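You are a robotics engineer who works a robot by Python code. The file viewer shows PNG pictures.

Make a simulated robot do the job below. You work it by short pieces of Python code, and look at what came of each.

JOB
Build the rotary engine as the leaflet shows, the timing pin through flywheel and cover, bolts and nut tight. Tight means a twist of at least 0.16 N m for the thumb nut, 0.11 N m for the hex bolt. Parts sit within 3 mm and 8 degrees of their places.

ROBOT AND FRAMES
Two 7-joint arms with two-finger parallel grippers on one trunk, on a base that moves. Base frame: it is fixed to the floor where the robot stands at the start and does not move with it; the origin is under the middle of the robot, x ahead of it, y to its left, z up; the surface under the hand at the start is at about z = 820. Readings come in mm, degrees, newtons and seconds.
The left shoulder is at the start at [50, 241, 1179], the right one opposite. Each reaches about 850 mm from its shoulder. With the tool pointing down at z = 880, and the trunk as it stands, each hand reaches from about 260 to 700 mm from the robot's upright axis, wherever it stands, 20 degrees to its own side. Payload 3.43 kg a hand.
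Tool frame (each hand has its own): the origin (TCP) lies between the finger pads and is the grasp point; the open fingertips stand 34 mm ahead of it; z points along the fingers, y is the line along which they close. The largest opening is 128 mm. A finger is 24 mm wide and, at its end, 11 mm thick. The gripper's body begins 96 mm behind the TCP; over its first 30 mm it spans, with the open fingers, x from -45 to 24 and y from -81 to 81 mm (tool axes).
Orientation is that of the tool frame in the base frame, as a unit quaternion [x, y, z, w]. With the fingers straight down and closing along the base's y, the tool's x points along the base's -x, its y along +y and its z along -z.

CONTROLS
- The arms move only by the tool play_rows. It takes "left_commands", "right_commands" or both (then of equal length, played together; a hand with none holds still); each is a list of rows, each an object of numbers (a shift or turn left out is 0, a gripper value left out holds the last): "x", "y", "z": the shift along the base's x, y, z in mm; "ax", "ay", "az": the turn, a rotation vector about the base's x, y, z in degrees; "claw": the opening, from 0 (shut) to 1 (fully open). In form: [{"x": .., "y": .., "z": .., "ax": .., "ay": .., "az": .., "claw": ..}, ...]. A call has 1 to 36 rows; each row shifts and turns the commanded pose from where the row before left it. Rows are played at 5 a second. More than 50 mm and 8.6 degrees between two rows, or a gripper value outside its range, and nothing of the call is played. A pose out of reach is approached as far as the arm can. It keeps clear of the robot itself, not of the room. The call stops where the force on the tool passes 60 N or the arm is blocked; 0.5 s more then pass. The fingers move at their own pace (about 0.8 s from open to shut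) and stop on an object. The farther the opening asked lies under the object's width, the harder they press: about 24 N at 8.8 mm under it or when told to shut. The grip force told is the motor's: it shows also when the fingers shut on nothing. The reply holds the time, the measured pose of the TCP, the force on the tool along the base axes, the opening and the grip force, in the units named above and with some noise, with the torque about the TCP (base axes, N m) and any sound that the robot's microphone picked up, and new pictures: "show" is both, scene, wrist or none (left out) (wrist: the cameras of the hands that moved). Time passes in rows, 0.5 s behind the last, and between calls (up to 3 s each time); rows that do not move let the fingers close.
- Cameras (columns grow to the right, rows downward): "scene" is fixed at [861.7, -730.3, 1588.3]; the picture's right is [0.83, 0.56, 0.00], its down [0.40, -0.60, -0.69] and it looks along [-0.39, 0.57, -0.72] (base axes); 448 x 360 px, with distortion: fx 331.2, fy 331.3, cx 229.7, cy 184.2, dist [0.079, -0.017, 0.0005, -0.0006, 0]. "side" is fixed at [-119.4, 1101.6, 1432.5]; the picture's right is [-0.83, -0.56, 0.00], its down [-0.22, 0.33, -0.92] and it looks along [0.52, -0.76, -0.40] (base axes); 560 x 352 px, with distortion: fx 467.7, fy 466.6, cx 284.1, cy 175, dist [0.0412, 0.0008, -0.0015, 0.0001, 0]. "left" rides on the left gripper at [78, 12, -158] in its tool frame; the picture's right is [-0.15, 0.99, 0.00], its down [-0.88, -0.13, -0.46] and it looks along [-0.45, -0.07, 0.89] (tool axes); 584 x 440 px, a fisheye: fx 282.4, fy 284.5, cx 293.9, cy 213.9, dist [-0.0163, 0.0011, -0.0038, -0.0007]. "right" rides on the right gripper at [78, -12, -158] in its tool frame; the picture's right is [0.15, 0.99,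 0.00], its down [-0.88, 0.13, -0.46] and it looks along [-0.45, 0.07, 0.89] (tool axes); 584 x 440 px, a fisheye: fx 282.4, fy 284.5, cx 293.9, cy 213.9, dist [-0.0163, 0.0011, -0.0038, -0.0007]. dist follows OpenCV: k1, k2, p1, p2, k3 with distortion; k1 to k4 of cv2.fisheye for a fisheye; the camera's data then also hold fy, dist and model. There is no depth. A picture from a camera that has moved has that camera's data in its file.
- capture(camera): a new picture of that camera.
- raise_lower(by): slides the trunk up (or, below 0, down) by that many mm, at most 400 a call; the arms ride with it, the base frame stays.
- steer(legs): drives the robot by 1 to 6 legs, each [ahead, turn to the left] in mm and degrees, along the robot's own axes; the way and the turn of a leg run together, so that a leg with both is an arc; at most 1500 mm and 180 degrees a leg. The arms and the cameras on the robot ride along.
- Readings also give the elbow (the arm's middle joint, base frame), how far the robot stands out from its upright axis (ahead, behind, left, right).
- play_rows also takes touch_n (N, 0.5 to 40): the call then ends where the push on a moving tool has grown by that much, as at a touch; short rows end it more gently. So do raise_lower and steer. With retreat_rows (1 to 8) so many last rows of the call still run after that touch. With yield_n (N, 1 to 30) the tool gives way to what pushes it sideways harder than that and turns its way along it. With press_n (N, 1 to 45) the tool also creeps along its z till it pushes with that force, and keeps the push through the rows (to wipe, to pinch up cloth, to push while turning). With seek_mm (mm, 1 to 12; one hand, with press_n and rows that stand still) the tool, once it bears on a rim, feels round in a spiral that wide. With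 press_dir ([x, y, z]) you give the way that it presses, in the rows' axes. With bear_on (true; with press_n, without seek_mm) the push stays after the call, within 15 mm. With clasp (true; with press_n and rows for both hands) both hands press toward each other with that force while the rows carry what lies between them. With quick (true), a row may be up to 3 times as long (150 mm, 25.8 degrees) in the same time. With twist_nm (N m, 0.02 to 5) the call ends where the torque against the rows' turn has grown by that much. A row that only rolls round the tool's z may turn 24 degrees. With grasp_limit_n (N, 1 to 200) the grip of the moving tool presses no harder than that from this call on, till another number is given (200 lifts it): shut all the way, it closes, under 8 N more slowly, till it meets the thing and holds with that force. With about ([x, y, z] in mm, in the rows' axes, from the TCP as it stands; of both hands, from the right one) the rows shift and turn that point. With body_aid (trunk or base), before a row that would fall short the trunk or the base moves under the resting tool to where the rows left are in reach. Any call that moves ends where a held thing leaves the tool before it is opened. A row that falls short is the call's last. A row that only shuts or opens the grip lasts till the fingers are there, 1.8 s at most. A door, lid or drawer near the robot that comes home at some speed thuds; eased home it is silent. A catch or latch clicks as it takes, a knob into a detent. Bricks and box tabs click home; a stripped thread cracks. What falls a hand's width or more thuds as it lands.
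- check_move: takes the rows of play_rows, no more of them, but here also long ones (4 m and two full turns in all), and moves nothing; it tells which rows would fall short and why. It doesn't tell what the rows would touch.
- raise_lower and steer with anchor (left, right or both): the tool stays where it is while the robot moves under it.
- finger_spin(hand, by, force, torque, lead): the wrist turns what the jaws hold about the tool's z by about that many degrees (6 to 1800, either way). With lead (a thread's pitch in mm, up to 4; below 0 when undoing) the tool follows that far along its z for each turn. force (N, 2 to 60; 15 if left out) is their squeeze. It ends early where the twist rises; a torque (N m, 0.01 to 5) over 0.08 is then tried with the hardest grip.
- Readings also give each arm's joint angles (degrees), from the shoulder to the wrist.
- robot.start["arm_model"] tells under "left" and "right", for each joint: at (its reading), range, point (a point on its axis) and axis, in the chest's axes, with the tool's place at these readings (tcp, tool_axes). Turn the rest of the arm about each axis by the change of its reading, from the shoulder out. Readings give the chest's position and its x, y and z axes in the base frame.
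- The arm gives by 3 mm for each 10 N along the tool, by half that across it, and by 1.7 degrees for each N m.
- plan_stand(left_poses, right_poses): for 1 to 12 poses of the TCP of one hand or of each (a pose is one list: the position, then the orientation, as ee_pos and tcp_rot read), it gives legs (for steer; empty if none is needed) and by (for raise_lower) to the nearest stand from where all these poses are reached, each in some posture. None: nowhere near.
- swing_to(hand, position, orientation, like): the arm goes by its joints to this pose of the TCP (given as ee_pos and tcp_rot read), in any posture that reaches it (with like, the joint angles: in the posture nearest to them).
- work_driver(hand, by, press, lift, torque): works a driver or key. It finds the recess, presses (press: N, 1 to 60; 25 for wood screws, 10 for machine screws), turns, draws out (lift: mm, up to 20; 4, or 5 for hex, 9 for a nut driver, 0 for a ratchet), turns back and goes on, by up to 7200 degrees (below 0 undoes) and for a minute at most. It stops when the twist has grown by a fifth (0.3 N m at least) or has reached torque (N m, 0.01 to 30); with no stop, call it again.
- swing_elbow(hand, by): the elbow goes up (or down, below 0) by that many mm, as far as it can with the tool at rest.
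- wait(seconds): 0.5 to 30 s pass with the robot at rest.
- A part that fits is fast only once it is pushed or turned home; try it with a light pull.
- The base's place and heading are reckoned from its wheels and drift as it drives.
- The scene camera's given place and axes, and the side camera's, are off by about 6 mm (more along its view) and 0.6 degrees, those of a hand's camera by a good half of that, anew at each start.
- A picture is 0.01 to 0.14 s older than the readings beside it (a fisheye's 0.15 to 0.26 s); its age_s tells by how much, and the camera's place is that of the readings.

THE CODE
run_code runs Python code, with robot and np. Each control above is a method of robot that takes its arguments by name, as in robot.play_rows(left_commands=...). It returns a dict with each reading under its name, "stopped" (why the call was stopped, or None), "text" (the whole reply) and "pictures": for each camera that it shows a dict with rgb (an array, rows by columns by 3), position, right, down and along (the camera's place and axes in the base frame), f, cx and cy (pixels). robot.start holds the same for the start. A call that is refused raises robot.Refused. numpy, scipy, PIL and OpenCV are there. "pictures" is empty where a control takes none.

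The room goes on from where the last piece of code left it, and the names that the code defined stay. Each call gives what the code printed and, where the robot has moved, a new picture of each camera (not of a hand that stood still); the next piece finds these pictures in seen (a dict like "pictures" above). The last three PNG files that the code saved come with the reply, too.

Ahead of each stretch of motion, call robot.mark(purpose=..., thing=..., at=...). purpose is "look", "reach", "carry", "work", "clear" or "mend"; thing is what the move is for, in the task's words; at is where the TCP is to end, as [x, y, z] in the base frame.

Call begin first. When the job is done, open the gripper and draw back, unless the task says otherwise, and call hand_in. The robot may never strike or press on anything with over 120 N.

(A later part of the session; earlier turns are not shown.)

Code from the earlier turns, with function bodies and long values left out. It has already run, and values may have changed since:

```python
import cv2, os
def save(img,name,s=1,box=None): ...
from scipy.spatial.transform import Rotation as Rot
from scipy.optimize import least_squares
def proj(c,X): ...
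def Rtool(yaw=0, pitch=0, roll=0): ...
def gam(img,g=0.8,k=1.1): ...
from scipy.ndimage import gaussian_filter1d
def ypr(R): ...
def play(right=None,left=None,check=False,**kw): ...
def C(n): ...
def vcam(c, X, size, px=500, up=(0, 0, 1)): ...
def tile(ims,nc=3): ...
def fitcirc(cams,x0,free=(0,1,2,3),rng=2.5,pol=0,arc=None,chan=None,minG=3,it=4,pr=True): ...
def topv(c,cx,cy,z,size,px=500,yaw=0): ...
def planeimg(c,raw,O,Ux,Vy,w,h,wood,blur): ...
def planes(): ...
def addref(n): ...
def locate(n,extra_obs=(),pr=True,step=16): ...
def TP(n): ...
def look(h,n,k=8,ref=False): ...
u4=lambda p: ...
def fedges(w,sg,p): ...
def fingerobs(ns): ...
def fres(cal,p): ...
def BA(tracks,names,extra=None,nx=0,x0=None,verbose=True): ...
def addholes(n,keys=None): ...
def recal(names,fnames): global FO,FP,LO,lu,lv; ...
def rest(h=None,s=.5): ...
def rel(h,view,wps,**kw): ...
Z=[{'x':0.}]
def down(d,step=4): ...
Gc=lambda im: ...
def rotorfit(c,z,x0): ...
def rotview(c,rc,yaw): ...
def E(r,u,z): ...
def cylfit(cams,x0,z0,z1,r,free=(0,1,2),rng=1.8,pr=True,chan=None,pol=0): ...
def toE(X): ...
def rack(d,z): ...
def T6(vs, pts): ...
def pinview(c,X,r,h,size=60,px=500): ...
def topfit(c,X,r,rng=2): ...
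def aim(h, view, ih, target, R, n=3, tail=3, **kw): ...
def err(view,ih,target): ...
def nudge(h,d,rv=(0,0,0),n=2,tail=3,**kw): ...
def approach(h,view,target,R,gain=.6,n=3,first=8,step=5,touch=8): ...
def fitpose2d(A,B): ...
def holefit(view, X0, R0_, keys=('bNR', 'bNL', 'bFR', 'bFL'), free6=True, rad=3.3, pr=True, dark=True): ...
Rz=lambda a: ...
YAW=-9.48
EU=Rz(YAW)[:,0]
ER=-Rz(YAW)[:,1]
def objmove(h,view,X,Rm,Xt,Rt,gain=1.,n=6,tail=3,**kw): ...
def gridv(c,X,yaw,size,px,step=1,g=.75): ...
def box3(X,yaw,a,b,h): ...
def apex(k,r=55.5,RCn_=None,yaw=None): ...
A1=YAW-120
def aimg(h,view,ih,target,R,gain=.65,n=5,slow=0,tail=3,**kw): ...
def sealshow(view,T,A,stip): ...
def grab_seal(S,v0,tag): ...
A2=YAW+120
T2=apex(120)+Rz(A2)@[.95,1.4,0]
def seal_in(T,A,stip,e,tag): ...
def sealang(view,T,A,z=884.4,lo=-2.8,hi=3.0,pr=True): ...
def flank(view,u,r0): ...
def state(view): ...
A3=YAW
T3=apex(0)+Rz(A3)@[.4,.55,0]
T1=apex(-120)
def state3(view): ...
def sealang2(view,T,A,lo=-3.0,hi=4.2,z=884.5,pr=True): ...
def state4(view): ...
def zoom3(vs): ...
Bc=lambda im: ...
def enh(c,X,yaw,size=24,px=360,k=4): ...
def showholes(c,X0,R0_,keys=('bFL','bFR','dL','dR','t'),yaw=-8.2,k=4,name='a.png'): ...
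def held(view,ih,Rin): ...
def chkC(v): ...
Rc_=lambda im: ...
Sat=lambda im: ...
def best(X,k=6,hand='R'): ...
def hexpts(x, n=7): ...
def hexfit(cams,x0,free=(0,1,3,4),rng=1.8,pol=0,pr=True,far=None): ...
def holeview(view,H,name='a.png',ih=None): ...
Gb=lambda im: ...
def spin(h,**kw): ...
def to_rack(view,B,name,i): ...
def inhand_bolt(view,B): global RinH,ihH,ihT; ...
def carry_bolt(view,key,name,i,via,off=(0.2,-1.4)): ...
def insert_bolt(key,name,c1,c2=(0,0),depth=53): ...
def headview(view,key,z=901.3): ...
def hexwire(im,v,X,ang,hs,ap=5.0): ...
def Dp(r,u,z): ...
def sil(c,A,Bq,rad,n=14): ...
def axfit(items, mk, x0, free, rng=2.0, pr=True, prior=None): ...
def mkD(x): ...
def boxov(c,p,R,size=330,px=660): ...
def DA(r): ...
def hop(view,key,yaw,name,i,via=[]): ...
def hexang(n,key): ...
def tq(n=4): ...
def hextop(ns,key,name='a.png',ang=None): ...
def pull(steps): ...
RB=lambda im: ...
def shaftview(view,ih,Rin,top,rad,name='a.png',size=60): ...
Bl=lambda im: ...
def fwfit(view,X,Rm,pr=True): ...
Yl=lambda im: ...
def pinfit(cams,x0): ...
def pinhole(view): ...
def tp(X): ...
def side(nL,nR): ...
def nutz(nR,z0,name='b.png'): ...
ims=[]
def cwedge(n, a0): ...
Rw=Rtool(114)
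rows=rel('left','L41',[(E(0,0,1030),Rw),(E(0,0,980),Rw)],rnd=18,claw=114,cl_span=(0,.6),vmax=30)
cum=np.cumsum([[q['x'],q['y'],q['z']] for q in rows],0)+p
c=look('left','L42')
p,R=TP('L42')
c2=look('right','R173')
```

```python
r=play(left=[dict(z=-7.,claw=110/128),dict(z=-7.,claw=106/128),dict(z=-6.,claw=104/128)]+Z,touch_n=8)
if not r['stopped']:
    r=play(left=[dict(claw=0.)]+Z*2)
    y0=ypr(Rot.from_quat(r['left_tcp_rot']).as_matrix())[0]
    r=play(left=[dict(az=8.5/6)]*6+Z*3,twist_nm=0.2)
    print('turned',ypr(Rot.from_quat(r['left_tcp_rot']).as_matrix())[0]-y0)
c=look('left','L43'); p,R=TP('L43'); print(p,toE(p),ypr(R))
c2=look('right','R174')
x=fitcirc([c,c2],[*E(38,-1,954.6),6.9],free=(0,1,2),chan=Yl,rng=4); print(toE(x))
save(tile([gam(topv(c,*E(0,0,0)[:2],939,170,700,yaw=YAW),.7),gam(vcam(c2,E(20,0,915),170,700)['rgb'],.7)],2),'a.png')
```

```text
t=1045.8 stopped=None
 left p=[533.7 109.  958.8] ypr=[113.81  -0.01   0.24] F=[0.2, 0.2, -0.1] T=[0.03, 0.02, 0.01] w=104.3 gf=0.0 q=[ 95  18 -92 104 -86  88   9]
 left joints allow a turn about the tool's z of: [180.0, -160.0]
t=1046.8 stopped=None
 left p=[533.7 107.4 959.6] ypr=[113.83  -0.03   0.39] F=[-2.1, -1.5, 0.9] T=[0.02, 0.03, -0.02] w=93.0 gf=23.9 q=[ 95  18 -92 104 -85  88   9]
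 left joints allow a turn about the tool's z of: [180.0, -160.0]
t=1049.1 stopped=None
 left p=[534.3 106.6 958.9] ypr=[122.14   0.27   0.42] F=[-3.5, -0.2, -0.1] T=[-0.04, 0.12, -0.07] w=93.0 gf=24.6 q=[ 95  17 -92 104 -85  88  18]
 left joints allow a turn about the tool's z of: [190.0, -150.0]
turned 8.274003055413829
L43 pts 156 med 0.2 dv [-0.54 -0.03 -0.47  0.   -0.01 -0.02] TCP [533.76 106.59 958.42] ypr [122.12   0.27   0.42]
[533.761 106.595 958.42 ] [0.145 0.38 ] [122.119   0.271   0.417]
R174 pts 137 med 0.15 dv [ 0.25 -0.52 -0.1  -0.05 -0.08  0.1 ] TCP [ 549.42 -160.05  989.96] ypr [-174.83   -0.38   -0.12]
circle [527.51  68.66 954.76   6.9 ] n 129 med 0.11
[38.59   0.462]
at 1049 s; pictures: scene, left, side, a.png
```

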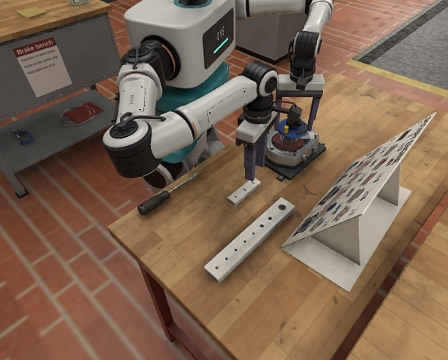

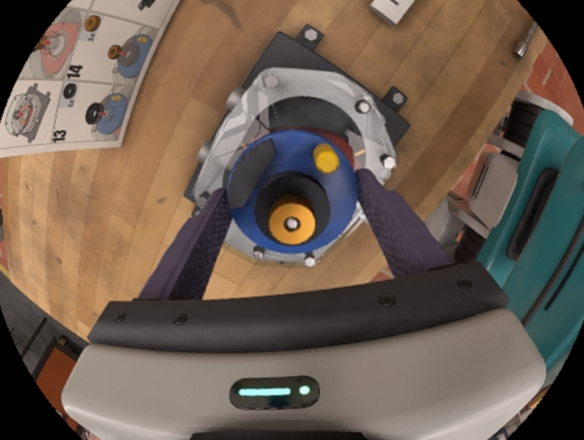

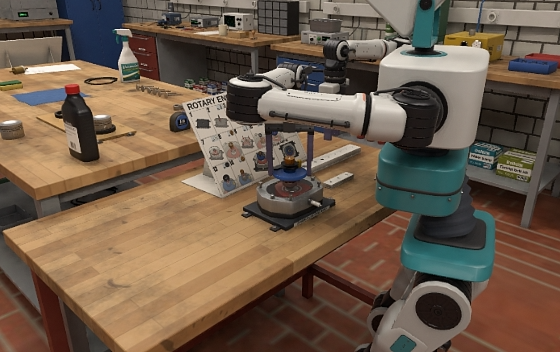

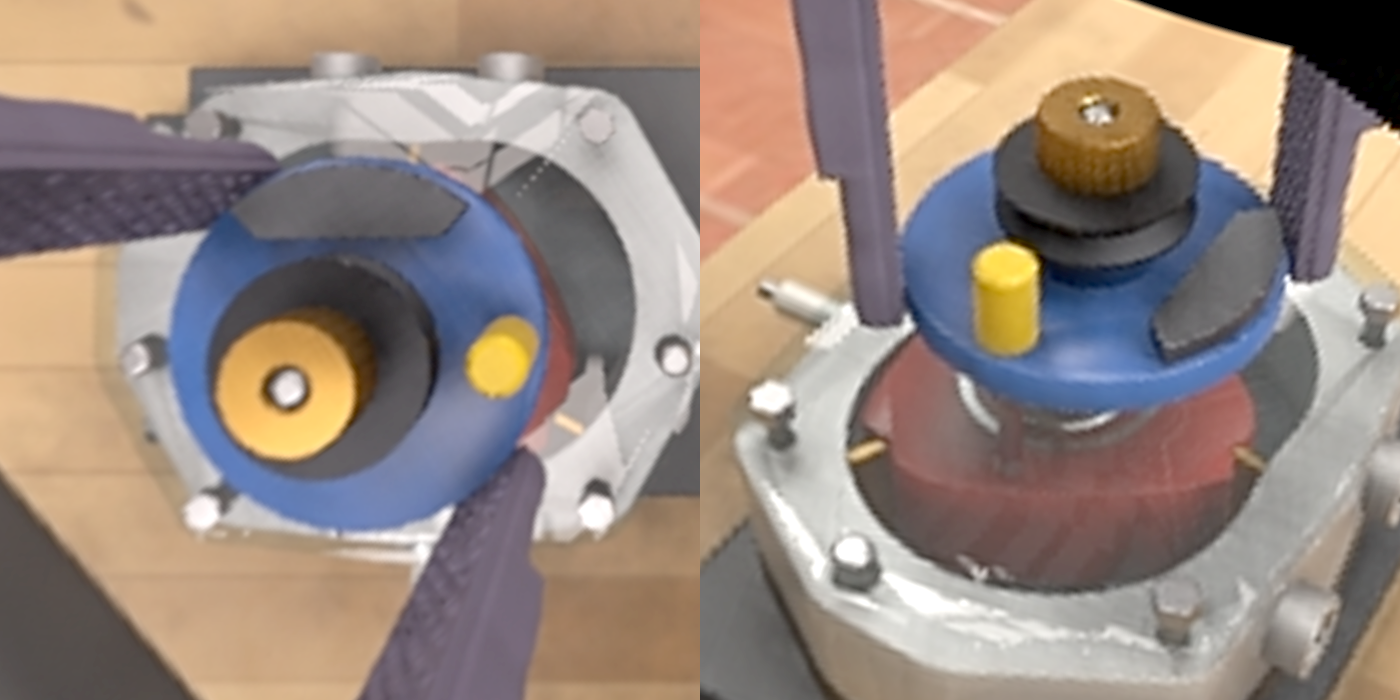

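```python
robot.mark(purpose='clear',thing='flywheel',at=[523.,235.,1075.])
r=play(left=[dict(claw=110/128)]+Z)
c=look('left','L44'); c2=look('right','R175')
x=fitcirc([c,c2],[*E(38,0,954.6),6.9],free=(0,1,2),chan=Yl,rng=3); print(toE(x))
ims=[]
for n in ['R164','R172','R175']:
    im=gam(topv(C(n),*E(20,0,0)[:2],887,130,650,yaw=YAW),.7).copy(); cv2.putText(im,n,(5,18),0,.6,(255,0,0),1)
    for k in range(0,650,50): 
        for j in range(0,650,50): cv2.circle(im,(k,j),1,(0,255,0),-1)
    ims.append(im)
save(tile(ims,3),'a.png')
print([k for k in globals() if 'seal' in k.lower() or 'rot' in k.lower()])
```

```text
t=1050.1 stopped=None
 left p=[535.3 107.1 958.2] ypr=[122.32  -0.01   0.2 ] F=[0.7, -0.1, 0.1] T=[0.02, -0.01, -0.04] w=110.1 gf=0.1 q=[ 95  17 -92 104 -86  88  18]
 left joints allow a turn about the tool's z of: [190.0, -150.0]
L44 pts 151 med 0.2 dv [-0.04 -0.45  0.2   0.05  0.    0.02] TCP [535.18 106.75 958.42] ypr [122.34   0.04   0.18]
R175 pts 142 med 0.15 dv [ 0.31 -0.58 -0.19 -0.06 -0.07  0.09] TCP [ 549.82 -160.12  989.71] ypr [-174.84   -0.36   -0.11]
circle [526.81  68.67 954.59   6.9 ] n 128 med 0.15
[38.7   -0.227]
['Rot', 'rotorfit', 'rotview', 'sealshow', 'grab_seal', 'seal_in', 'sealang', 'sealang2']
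at 1050 s; pictures: scene, left, side, a.png
```

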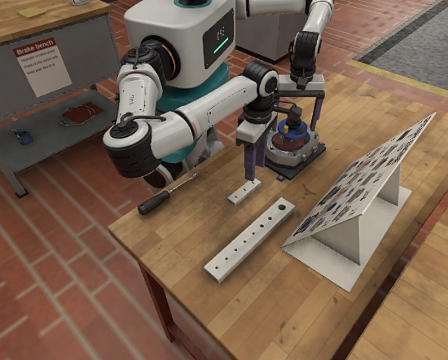

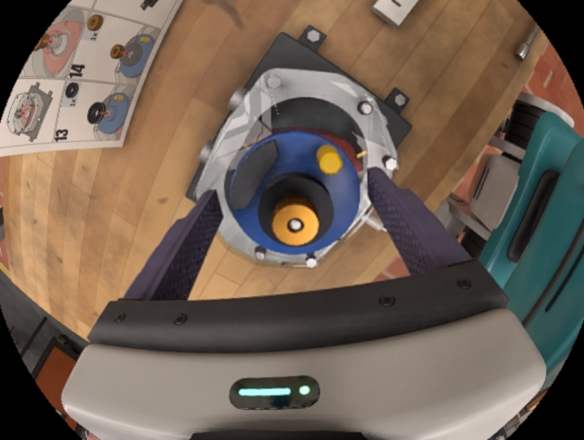

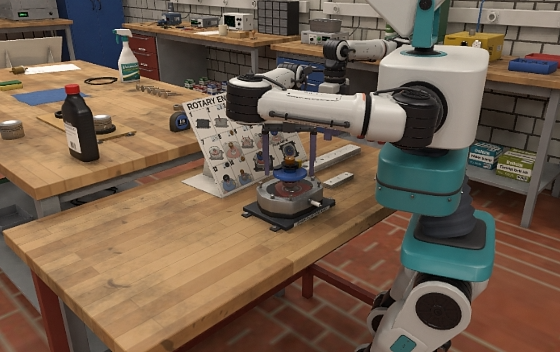

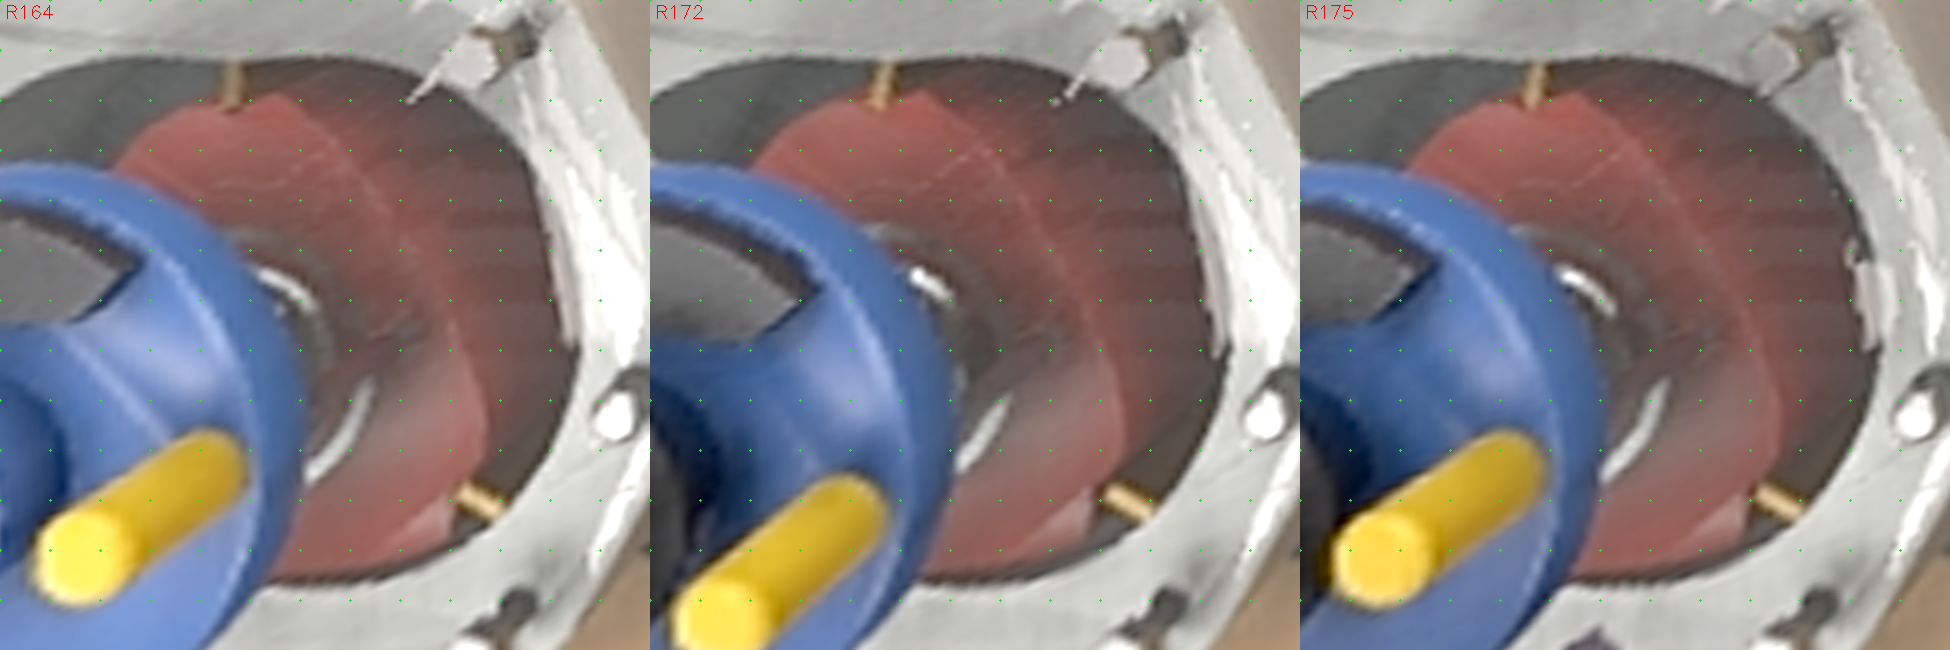

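```python
for k,v in list(globals().items()):
    if k.startswith('_') or callable(v) or isinstance(v,type(np)): continue
    try:
        a=np.asarray(v,float)
        if a.size<=12 and a.size>0: print(k,np.round(a,2).tolist(),end=' ; ')
    except Exception: pass
```

```text
P [[702.73, 136.77, 833.33], [683.07, 123.01, 833.33], [689.96, 113.18, 833.33], [709.62, 126.94, 833.33]] ; k 600.0 ; B [467.1, 58.8, 901.4] ; qd [0.0, 1.0, 0.0, 0.0] ; p [533.76, 106.59, 958.42] ; h [506.07, 27.48, 930.99, 5.24] ; ahead 190.0 ; qR [110.6, 18.7, 89.7, 90.0, 70.4, 96.8, 107.5] ; q [83.0, 18.4, -85.8, 119.1, -94.1, 94.0, -71.1] ; e 0.03 ; qm [110.6, 18.7, -89.7, 90.0, -70.4, 96.8, -107.5] ; ch [158.5, 16.7, 1177.1] ; c0 [1.0, 0.0, 1178.0] ; qs [120.94, 48.85, -97.6, 131.32, -103.96, 94.76, -82.46] ; q0 [-30.0, 120.0, 30.0, 100.0, 0.0, 90.0, 90.0] ; T [527.22, 69.11, 887.86] ; A [[0.02, 0.94, 0.35], [0.04, -0.35, 0.93], [1.0, -0.0, -0.04]] ; TL [883.7, 162.3, 1088.7] ; TR [843.3, -257.3, 1084.0] ; BL [[613.66, -262.66, 880.6], [607.7, -297.15, 880.8], [602.0, -331.8, 880.8], [596.1, -366.4, 880.8]] ; box [215.0, 105.0, 375.0, 245.0] ; w 16.0 ; sg 1.0 ; rr 3.0 ; d 356.0 ; lu [-0.1, -0.99, -0.01] ; lv [-0.5, 0.06, -0.87] ; LO [883.12, 162.35, 1089.03] ; rep 1.0 ; i 2.0 ; m [-0.01, -0.01, 0.08, 9.2, 2.04, -1.56, 0.76] ; nrm [0.86, -0.08, -0.5] ; lobe [624.48, -137.87, 880.76, 17.99] ; lobe2 [625.48, -137.44, 880.76, 18.22] ; ax [635.1, -138.9] ; YAW -9.48 ; X [532.47, 106.71, 983.48] ; FP [0.69, -0.61, 0.73, -0.04, -0.49] ; sh [634.78, -138.88, 950.95, 7.73] ; R [[0.53, -0.85, -0.01], [-0.85, -0.53, 0.0], [-0.0, 0.01, -1.0]] ; EC [533.41, 106.8, 848.3] ; u6 [123.27, 228.05] ; u7 [112.38, 242.46] ; ring [746.18, -356.34, 854.91, 22.45] ; ro [744.87, -358.35, 854.75, 28.28] ; ri [744.53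, -358.21, 855.1, 24.64] ; rb [744.56, -358.27, 855.1, 20.39] ; RC [744.7, -358.28, 854.93] ; rr_ 55.0 ; rc [524.14, 108.67, 884.8, 28.28] ; RIH [0.76, 5.91, 5.76] ; est [766.44, -406.86, 855.0] ; g [762.56, -413.85] ; EU [0.99, -0.16, -0.0] ; ER [-0.16, -0.99, -0.0] ; Rp [[-0.98, 0.17, 0.0], [0.17, 0.98, 0.0], [0.0, 0.0, -1.0]] ; tgt [434.5, -355.9, 863.0] ; j 600.0 ; l [524.16, 108.04, 19.76] ; lb [523.55, 107.72, 883.5, 18.42] ; off [-1.48, 0.24, 0.0] ; LB [524.31, 108.09, 0.0] ; RK [633.9, -138.4, 843.3] ; D1 [625.27, -193.25, 885.86] ; D2 [619.56, -227.76, 886.01] ; D [505.77, 28.08, 890.0] ; B1 [613.66, -262.66, 880.2] ; B2 [607.79, -297.08, 880.79] ; B3 [601.98, -331.69, 881.14] ; B4 [596.13, -366.34, 880.49] ; PN [590.34, -400.34, 892.8] ; SE [[509.68, -92.64, 860.18], [503.03, -131.99, 860.27], [496.55, -171.6, 860.07]] ; DIH [1.04, 0.17, 15.91] ; HL [532.88, 190.21, 848.78] ; HR [506.02, 28.0, 847.95] ; R9_ [[-0.99, 0.16, 0.0], [0.16, 0.99, 0.0], [0.0, 0.0, -1.0]] ; tip [1.0, 0.0, 77.5] ; p_ [533.5, 106.9, 895.0] ; u [382.59, 341.59] ; uu [391.81, 121.55] ; X2 [778.72, 421.82, 854.58] ; hy -93.15 ; ht [717.54, 367.96] ; s -1.0 ; sgn -1.0 ; y [531.5, 70.05, 890.5] ; z 843.3 ; hd 11.2 ; y_ 170.8 ; HC [717.6, 368.1, 854.5] ; RH [[-0.05, -1.0, 0.0], [-1.0, 0.05, 0.0], [0.0, 0.0, -1.0]] ; HRm [[-0.06, 1.0, 0.0], [-1.0, -0.06, 0.0], [0.0, -0.0, 1.0]] ; HX2 [717.82, 369.33, 857.68] ; HR2 [[-0.06, 1.0, 0.0], [-1.0, -0.06, 0.0], [0.0, -0.0, 1.0]] ; p7 [717.87, 369.07, 864.29] ; R7 [[-0.06, -1.0, -0.0], [-1.0, 0.06, -0.0], [0.0, 0.0, -1.0]] ; HIH [0.0, -0.1, 6.5] ; HIR [[1.0, 0.0, -0.0], [0.0, -1.0, 0.0], [-0.0, -0.0, -1.0]] ; Rm [[0.99, -0.15, -0.0], [0.15, 0.99, 0.01], [0.0, -0.01, 1.0]] ; ih [-0.25, 0.03, 6.6] ; RHp [[0.99, -0.16, 0.0], [-0.16, -0.99, 0.0], [0.0, 0.0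, -1.0]] ; H [467.1, 58.8, 901.3] ; RE [[0.99, 0.16, 0.0], [-0.16, 0.99, -0.0], [-0.0, 0.0, 1.0]] ; rc12 [767.88, -409.86, 854.93] ; FWh [511.99, 452.76, 828.72] ; FWc [501.09, 416.37, 841.11] ; FWd [500.82, 416.21, 829.05, 46.84] ; PU [511.5, 291.1, 831.0] ; NU [680.8, 146.8, 833.2] ; PU2 [511.57, 291.16, 831.15, 23.82] ; SIH [-0.58, -0.06, 26.21] ; RCn [524.25, 108.43, 884.8] ; Rs [[0.99, -0.17, 0.0], [-0.17, -0.99, 0.0], [0.0, 0.0, -1.0]] ; stip [-0.63, 0.0, 60.71] ; S [580.02, 99.89, 935.16] ; A1 -129.48 ; T1 [488.97, 65.59, 884.8] ; A2 110.52 ; T2 [503.91, 160.48, 884.8] ; A3 -9.48 ; T3 [579.48, 99.77, 884.8] ; x0 285.0 ; y0 113.83 ; R180 [[0.99, -0.16, 0.0], [-0.16, -0.99, 0.0], [0.0, 0.0, -1.0]] ; d2 [0.69, -0.12, -0.0] ; ho [435.44, -355.67, 840.45, 20.74] ; hi_ [435.35, -355.91, 840.25, 13.43] ; CV [435.3, -355.9, 840.4] ; Rc [[0.99, -0.14, 0.0], [-0.14, -0.99, 0.0], [0.0, 0.0, -1.0]] ; ho1 [435.4, -356.01, 840.45, 20.43] ; hi1 [435.11, -355.89, 840.25, 13.59] ; CVyaw -8.2 ; hi2 [534.48, 107.33, 1002.2, 13.87] ; Xb [511.5, 292.18, 819.0] ; ihC [0.08, -0.19, 45.85] ; RinC [[1.0, -0.0, -0.0], [-0.0, -1.0, 0.0], [-0.0, -0.0, -1.0]] ; Rt [[-0.17, -0.99, 0.0], [-0.99, 0.17, 0.0], [0.0, 0.0, -1.0]] ; XC [533.44, 107.0, 885.0] ; pt [526.82, 68.47, 1027.09] ; dR [-0.49, -0.71, 0.03] ; col [0.0, 255.0, 0.0] ; BU [665.3, -474.3, 847.0] ; X0 [668.0, -469.0, 843.0] ; bi [665.39, -474.09, 846.92, 10.32] ; bo [665.39, -473.98, 847.16, 17.43] ; Rb [[0.99, -0.17, 0.0], [-0.17, -0.99, 0.0], [0.0, 0.0, -1.0]] ; ihB [0.75, -0.12, 54.45] ; RinB [[0.99, -0.17, 0.0], [-0.17, -0.99, 0.0], [0.0, -0.0, -1.0]] ; XB [533.41, 106.8, 886.4] ; a0 8.0 ; x [526.81, 68.67, 954.59, 6.9] ; Rk [[0.17, 0.99, 0.0], [0.99, -0.17, 0.0], [0.0, 0.0, -1.0]] ; p0 [589.76, -400.43, 912.09] ; R0_ [[0.17, 0.99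, -0.0], [0.99, -0.17, -0.0], [-0.0, 0.0, -1.0]] ; ihH [-0.11, 0.57, 19.39] ; RinH [[0.17, 0.99, -0.0], [0.99, -0.17, 0.0], [-0.0, -0.0, -1.0]] ; dz -69.0 ; ihT [0.11, 0.21, 86.89] ; bb [533.43, 106.64, 916.37, 10.26] ; Xh [512.01, 452.64, 829.0] ; ray_ [-50.03, 60.37, -184.07] ; DM [318.0, -260.0, 828.0] ; D0 [318.0, -255.0, 0.0] ; xd [-1.26, 825.17, -0.08, 835.21, 5.81, 4.62, 16.53, 13.04] ; Bq [311.94, -288.46, 831.89] ; rad 13.04 ; r_ 36.57 ; zd [0.16, 0.99, -0.04] ; yd [0.99, -0.16, 0.0] ; xd_ [0.01, 0.04, 1.0] ; RD [[0.01, 0.99, 0.16], [0.04, -0.16, 0.99], [1.0, 0.0, -0.04]] ; qq [-56.31, 32.82, 38.75, 74.5, -44.89, 114.0, -130.01] ; w0 8.8 ; t0 0.12 ; SP [525.9, -220.15, 826.4] ; so [525.84, -220.13, 826.71, 12.85] ; si [526.02, -220.21, 826.05, 9.04] ; ihS [-0.17, -0.17, 35.48] ; RinS [[0.99, -0.17, -0.0], [-0.17, -0.99, 0.0], [-0.01, -0.0, -1.0]] ; XS [533.41, 106.8, 915.8] ; TH [527.15, 69.32, 891.0] ; u_ 4.17 ; FW [500.9, 416.3, 841.1] ; Rf [[0.96, -0.29, 0.0], [-0.29, -0.96, 0.0], [0.0, 0.0, -1.0]] ; fo [500.8, 416.3, 829.0, 46.88] ; fo16 [501.18, 416.18, 829.0, 46.82] ; th [527.47, 69.09, 934.2, 2.97] ; XF [500.85, 416.3, 819.0] ; a2 [501.3, 415.93, 829.0, 46.9] ; b2 [501.33, 415.96, 841.1, 8.38] ; ihF [1.54, -0.08, 45.5] ; RinF [[-1.0, 0.01, -0.0], [0.01, 1.0, 0.0], [0.0, 0.0, -1.0]] ; Ra [[0.82, -0.58, -0.0], [-0.58, -0.82, -0.0], [-0.0, 0.0, -1.0]] ; Rb_ [[-0.41, -0.91, -0.0], [-0.91, 0.41, 0.0], [-0.0, 0.0, -1.0]] ; Rc_2 [[-0.99, -0.17, 0.0], [-0.17, 0.99, 0.0], [-0.0, 0.0, -1.0]] ; po [511.48, 291.12, 831.01, 23.89] ; pi_ [511.51, 291.07, 830.89, 8.25] ; pc [590.47, -401.92, 6.69] ; a1 [590.3, -400.39, 892.66, 5.79] ; hl [590.15, -400.82, 843.3, 3.82] ; x2 [511.49, 292.18, 831.0, 8.25] ; ihP [-0.86, -0.05, 36.2] ; RinP [[-0.98, 0.18, 0.0], [0.18, 0.98,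 -0.0], [-0.0, -0.0, -1.0]] ; tg [533.4, 105.91, 1012.58] ; xh [680.86, 147.09, 833.33, 4.76] ; xl [680.98, 147.13, 833.02, 4.57] ; xo [682.0, 147.15, 833.2, 12.98] ; yaw 35.0 ; Rr [[-0.82, -0.57, 0.0], [-0.57, 0.82, 0.0], [0.0, 0.0, -1.0]] ; Rn [[-0.31, -0.95, 0.0], [-0.95, 0.31, 0.0], [0.0, 0.0, -1.0]] ; p1 [533.31, 106.03, 988.52] ; ihN [-0.88, 0.24, 38.08] ; RinN [[-0.31, -0.95, -0.0], [-0.95, 0.31, 0.0], [-0.0, 0.0, -1.0]] ; end [524.15, 235.53, 1075.0] ; u0 -8.0 ; xf [533.3, 106.31, 934.2, 47.08] ; Rw [[0.41, -0.91, 0.0], [-0.91, -0.41, 0.0], [0.0, 0.0, -1.0]] ;
at 1050 s; pictures: none, as the robot has not moved
```

```python
def sv(n,T,A,px=300,size=24):
    im=gam(topv(C(n),T[0],T[1],884.5,size,px,A),.65).copy(); cv2.putText(im,n,(5,18),0,.6,(255,0,0),1)
    s=px/size; cv2.rectangle(im,(int(px/2-1.5*s),int(px/2-5*s)),(int(px/2+1.5*s),int(px/2+5*s)),(0,255,0),1); return im
ims=[]
for T,A,ns in ((T3,A3,['R164','R165','R170','R172','R174','R175']),(T1,A1,['R164','L31','R172','R175','L42','L44']),(T2,A2,['L23','L24','L32','L34','L41','L42'])):
    print('--',A)
    for n in ns:
        ims.append(sv(n,T,A))
        try: sealang2(n,T,A)
        except Exception as ex: print(n,ex)
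save(tile(ims,6),'a.png')
```

```text
-- -9.48
R164 ang -2.6 off 0.26 rms 0.09
R165 ang -0.8 off 0.24 rms 0.06
R170 ang -0.9 off 0.30 rms 0.10
R172 ang -14.2 off 0.38 rms 0.03
R174 ang -12.0 off -0.12 rms 0.08
R175 ang -9.1 off -0.22 rms 0.05
-- -129.48
R164 ang 0.4 off 0.70 rms 0.08
L31 ang 1.8 off 0.76 rms 0.07
R172 ang -0.4 off 0.39 rms 0.04
R175 ang -0.5 off 0.35 rms 0.05
L42 ang 2.2 off 0.44 rms 0.09
L44 ang 2.2 off 0.28 rms 0.08
-- 110.52
L23 ang -0.7 off -0.49 rms 0.06
L24 ang 11.2 off -0.07 rms 0.81
L32 ang 14.1 off 7.28 rms 0.44
L34 ang 29.8 off -7.35 rms 1.23
L41 ang 3.4 off -2.46 rms 0.07
L42 ang 4.0 off -5.95 rms 2.04
at 1050 s; pictures: a.png
```

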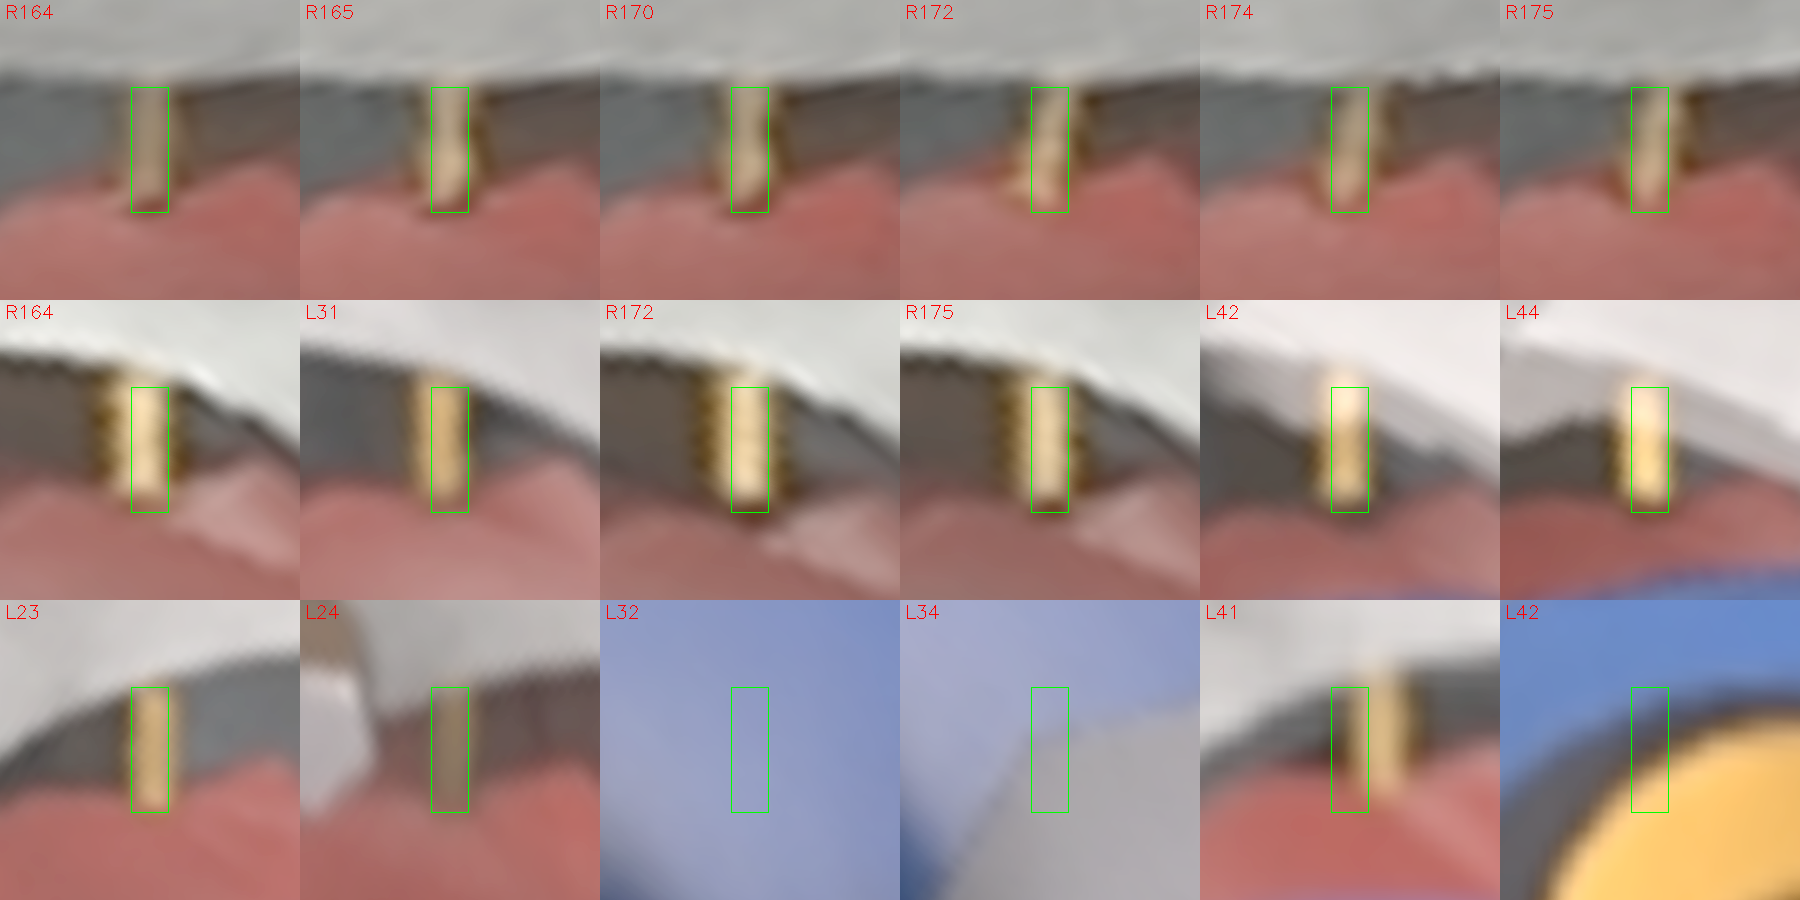

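```python
from scipy.ndimage import gaussian_filter, binary_dilation, binary_erosion, map_coordinates
def redmap(n,cen=(10,0),size=140,px=560):
    c=C(n); d=dict(c); d['rgb']=c['f32']
    im=topv(d,*E(*cen,0)[:2],884.8,size,px,yaw=YAW).astype(np.float32); S=im.sum(-1)+1e-3
    red=(im[...,0]-im[...,1])/S; blue=(im[...,2]-im[...,0])/S; yel=(im[...,1]-im[...,2])/S
    return im,red,blue,yel
def rotshift(n0,n1,cen=(10,0),size=140,px=560,show=None):
    im0,r0,b0,y0_=redmap(n0,cen,size,px); im1,r1,b1,y1_=redmap(n1,cen,size,px); s=px/size
    th=.5*np.percentile(r0[r0>.04],70)
    m=(r0>th)&(y0_<.06); edge=binary_dilation(m,iterations=12)&~binary_erosion(m,iterations=12)
    bad=binary_dilation((b0>.05)|(b1>.05)|(y0_>.075)|(y1_>.075),iterations=14)
    jj,ii=np.nonzero(edge&~bad); rr=(ii-(px-1)/2)/s+cen[0]; uu=((px-1)/2-jj)/s+cen[1]
    k=(np.hypot(rr,uu+9.3)>36)&(np.hypot(rr,uu+9.3)<60); jj,ii,rr,uu=jj[k],ii[k],rr[k],uu[k]
    g0=gaussian_filter(r0,2)[jj,ii]; G1=gaussian_filter(r1,2)
    def f(q):
        a=np.radians(q[2]); r2=rr+q[0]-a*(uu+9.3); u2=uu+q[1]+a*rr
        return map_coordinates(G1,[(px-1)/2-(u2-cen[1])*s,(r2-cen[0])*s+(px-1)/2],order=1)*q[3]+q[4]-g0
    q=least_squares(f,[0,0,0,1,0],loss='soft_l1',f_scale=.01,diff_step=None,x_scale=[1,1,1,.1,.01]).x
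    if show:
        v=gam(np.clip(im1,0,255).astype(np.uint8),.7).copy(); v[jj[::7],ii[::7]]=(0,255,0); save(v,show)
    print(n0,'->',n1,'dr %.2f du %.2f ccw %.2f'%tuple(q[:3]),len(jj)); return q
for n in ['R165','R170','R172','R174','R175']: rotshift('R164',n,show='a.png')
for n in ['L38']: rotshift('L37',n)
rotshift('L42','L44')
look('right','R176',k=16); rotshift('R164','R176'); sealang2('R176',T3,A3); sealang('R176',T3,A3)
```

```text
R164 -> R165 dr -0.28 du -0.02 ccw -0.00 8155
R164 -> R170 dr -0.42 du -0.20 ccw -0.00 8048
R164 -> R172 dr -1.96 du 0.58 ccw -0.00 8067
R164 -> R174 dr -1.59 du 0.78 ccw -2.09 8121
R164 -> R175 dr -1.02 du 0.32 ccw -0.03 8105
L37 -> L38 dr 0.01 du -0.08 ccw 0.07 6760
L42 -> L44 dr 0.71 du 0.02 ccw 0.94 4787
R176 pts 142 med 0.14 dv [ 0.33 -0.58 -0.18 -0.06 -0.07  0.1 ] TCP [ 549.82 -160.12  989.72] ypr [-174.84   -0.35   -0.12]
R164 -> R176 dr -1.19 du 0.64 ccw -1.29 8103
R176 ang -9.1 off -0.21 rms 0.05
R176 ang(ccw) -10.5 off -0.24 | chroma -11.1 off -0.37
at 1050 s; pictures: a.png
```

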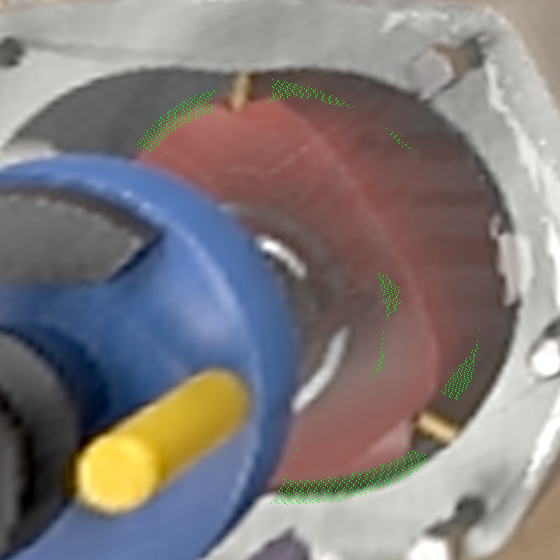

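```python
robot.mark(purpose='mend',thing='flywheel',at=[533.4,106.8,958.5])
r=play(left=[dict(x=-1.2,claw=0.)]+Z*2)
y0=ypr(Rot.from_quat(r['left_tcp_rot']).as_matrix())[0]
r=play(left=[dict(az=7/6)]*6+Z*3,twist_nm=0.18)
print('turned',ypr(Rot.from_quat(r['left_tcp_rot']).as_matrix())[0]-y0)
def status(nL,nR,u0=0):
    c=look('left',nL); c2=look('right',nR,k=12)
    x=fitcirc([c,c2],[*E(38,u0,954.6),6.9],free=(0,1,2),chan=Yl,rng=4); print('pin top r,u',toE(x).round(2))
    rotshift('R164',nR); 
    print('far'); sealang2(nR,T3,A3); sealang(nR,T3,A3); print('near right'); sealang2(nR,T1,A1); sealang2(nL,T1,A1)
    ims=[]
    for n in ['R164',nR]:
        im=gam(topv(C(n),*E(20,0,0)[:2],887,130,600,yaw=YAW),.7).copy(); cv2.putText(im,n,(5,18),0,.6,(255,0,0),1)
        for k in range(0,600,50): 
            for j in range(0,600,50): cv2.circle(im,(k,j),1,(0,255,0),-1)
        ims.append(im)
    ims.append(np.vstack([sv(nR,T3,A3),sv(nR,T1,A1)])); save(np.hstack(ims),'a.png')
status('L45','R177',7)
```

```text
t=1051.3 stopped=None
 left p=[534.  107.4 959.3] ypr=[122.19  -0.09   0.19] F=[-1.9, -1.5, -0.2] T=[0.01, 0.08, 0.0] w=93.0 gf=24.3 q=[ 95  17 -92 104 -85  88  18]
 left joints allow a turn about the tool's z of: [190.0, -150.0]
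t=1053.2 stopped=stopped in row 6 (left hand): the torque grew by the amount asked; the commanded pose is now the measured one
 left p=[532.2 106.6 960.3] ypr=[128.26  -0.32   0.4 ] F=[-0.4, -2.1, 0.5] T=[-0.04, 0.06, -0.07] w=93.0 gf=24.1 q=[ 95  18 -92 105 -85  88  24]
 left joints allow a turn about the tool's z of: [190.0, -150.0] | stopped in row 6 (left hand): the torque grew by the amount asked; the commanded pose is now the measured one
turned 6.203704906845218
L45 pts 162 med 0.21 dv [ 0.76  0.44 -1.06  0.   -0.07  0.01] TCP [533.18 107.07 959.19] ypr [128.27  -0.36   0.34]
R177 pts 139 med 0.15 dv [ 0.23 -0.63 -0.17 -0.06 -0.07  0.09] TCP [ 549.66 -160.23  989.81] ypr [-174.84   -0.37   -0.13]
circle [533.67  69.04 955.66   6.9 ] n 128 med 0.26
pin top r,u [37.21  6.48]
R164 -> R177 dr -0.81 du 0.26 ccw -0.55 8158
far
R177 ang -7.4 off -0.55 rms 0.11
R177 ang(ccw) -8.9 off -0.62 | chroma -8.9 off -0.77
near right
R177 ang -0.0 off 0.39 rms 0.06
L45 ang 2.0 off 0.34 rms 0.06
at 1053 s; pictures: scene, left, side, a.png
```

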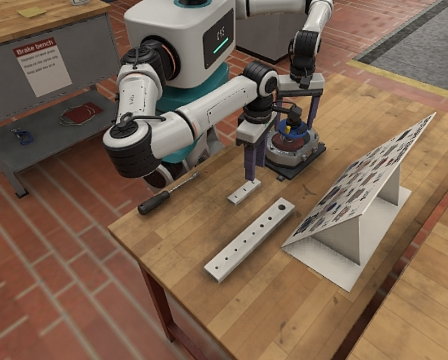

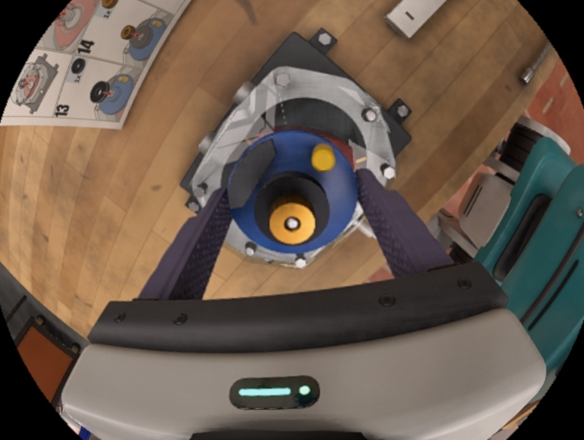

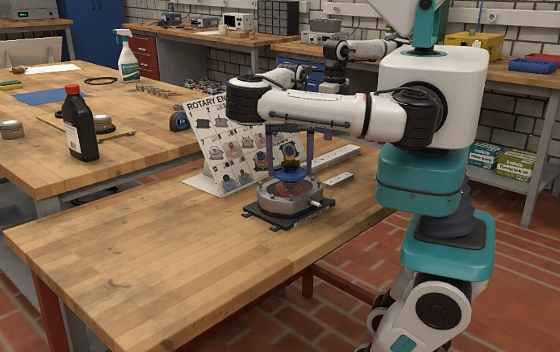

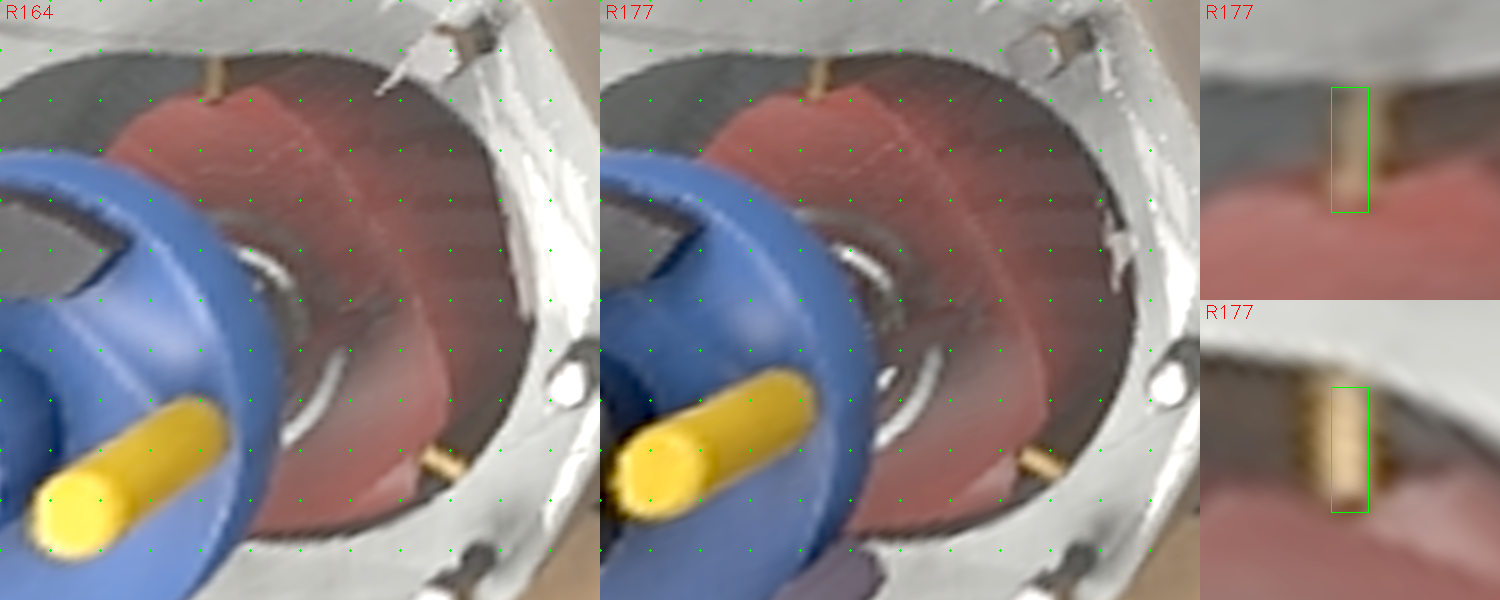

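```python
d=ER*0.7
r=play(left=[dict(x=d[0],y=d[1],z=-.15)]*5+Z*2,touch_n=10)
status('L46','R178',6.5)
```

```text
t=1054.8 stopped=None
 left p=[534.  105.2 958.7] ypr=[128.22   0.08   0.07] F=[-2.4, 5.4, 3.4] T=[0.19, 0.13, -0.07] w=93.0 gf=24.4 q=[ 95  17 -92 104 -85  88  24]
 left joints allow a turn about the tool's z of: [190.0, -150.0]
L46 pts 159 med 0.2 dv [-0.25  0.47  0.51 -0.02  0.1   0.04] TCP [533.43 105.58 959.25] ypr [128.27   0.13   0.16]
R178 pts 138 med 0.15 dv [-0.64  1.26 -0.71 -0.03 -0.04  0.06] TCP [ 549.44 -159.56  990.16] ypr [-174.83   -0.38   -0.09]
circle [534.07  67.   955.79   6.9 ] n 130 med 0.2
pin top r,u [39.15  7.21]
R164 -> R178 dr -0.50 du 0.39 ccw -0.42 8107
far
R178 ang -9.6 off -0.67 rms 0.10
R178 ang(ccw) -10.1 off -0.79 | chroma -11.0 off -0.91
near right
R178 ang 2.3 off 0.40 rms 0.06
L46 ang 1.9 off 0.50 rms 0.06
at 1055 s; pictures: scene, side, a.png
```

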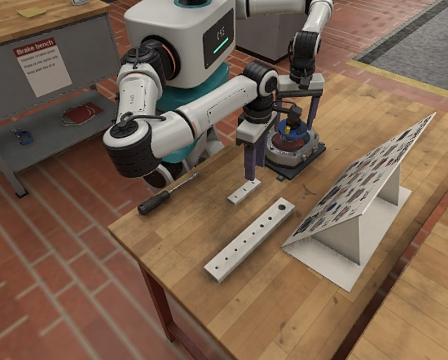

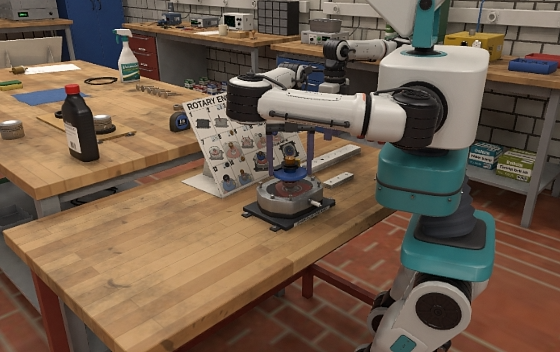

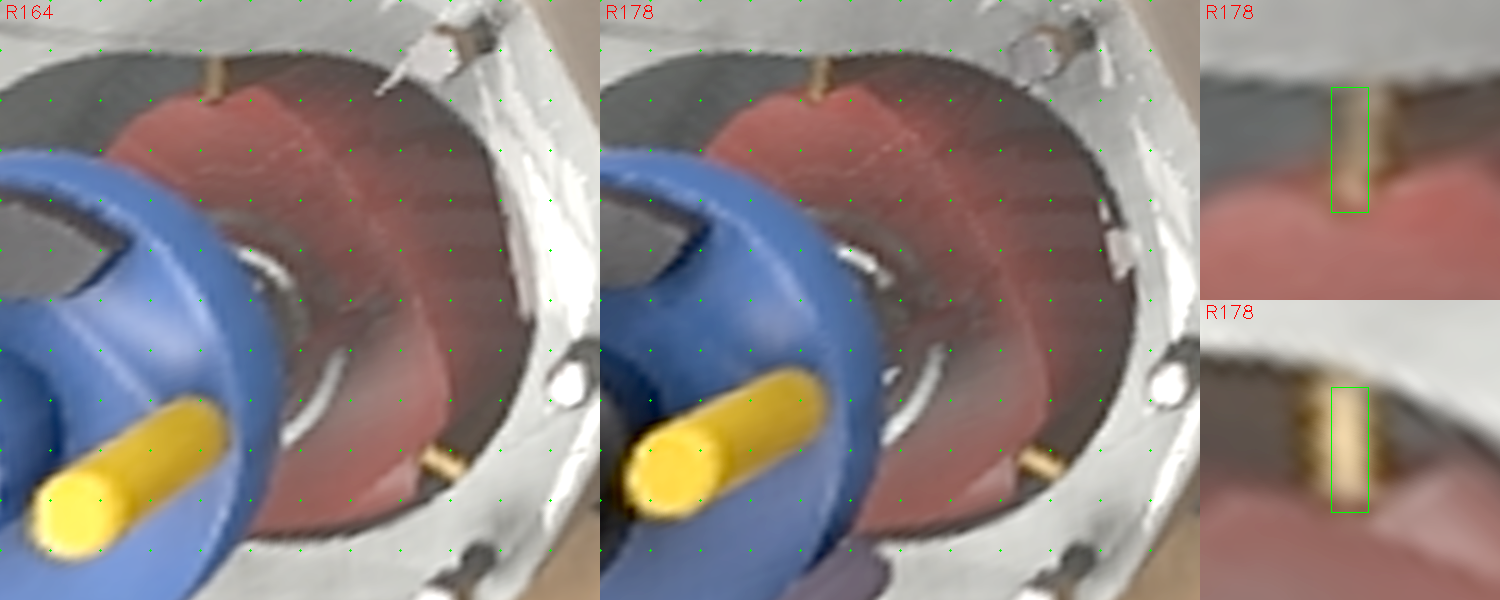

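```python
ims=[]
for n in ['L32','L39','L42','L44','L45','L46']:
    ims.append(sv(n,T3,A3,px=400,size=32))
save(tile(ims,3),'a.png')
ims=[]
for n in ['R164','R165','R172','R175','R177','R178']:
    c=C(n); u=proj(c,np.array([T3[0],T3[1],884.5])); x0_,y0_=int(u[0])-14,int(u[1])-14
    im=cv2.resize(gam(np.clip(c['f32'],0,255).astype(np.uint8),.7)[y0_:y0_+28,x0_:x0_+28],None,fx=14,fy=14,interpolation=cv2.INTER_NEAREST); cv2.putText(im,n,(5,18),0,.6,(255,0,0),1); ims.append(im)
save(tile(ims,3),'b.png')
print(best(np.array([T3[0],T3[1],884.5]),12,'R'))
```

```text
[(175, 'R71', 11), (175, 'R72', 11), (175, 'R73', 11), (175, 'R74', 11), (176, 'R75', 11), (176, 'R76', 11), (176, 'R77', 11), (176, 'R78', 11), (177, 'R79', 11), (198, 'R70', 9), (203, 'R103', 6), (203, 'R106', 7)]
at 1055 s; pictures: a.png, b.png
```

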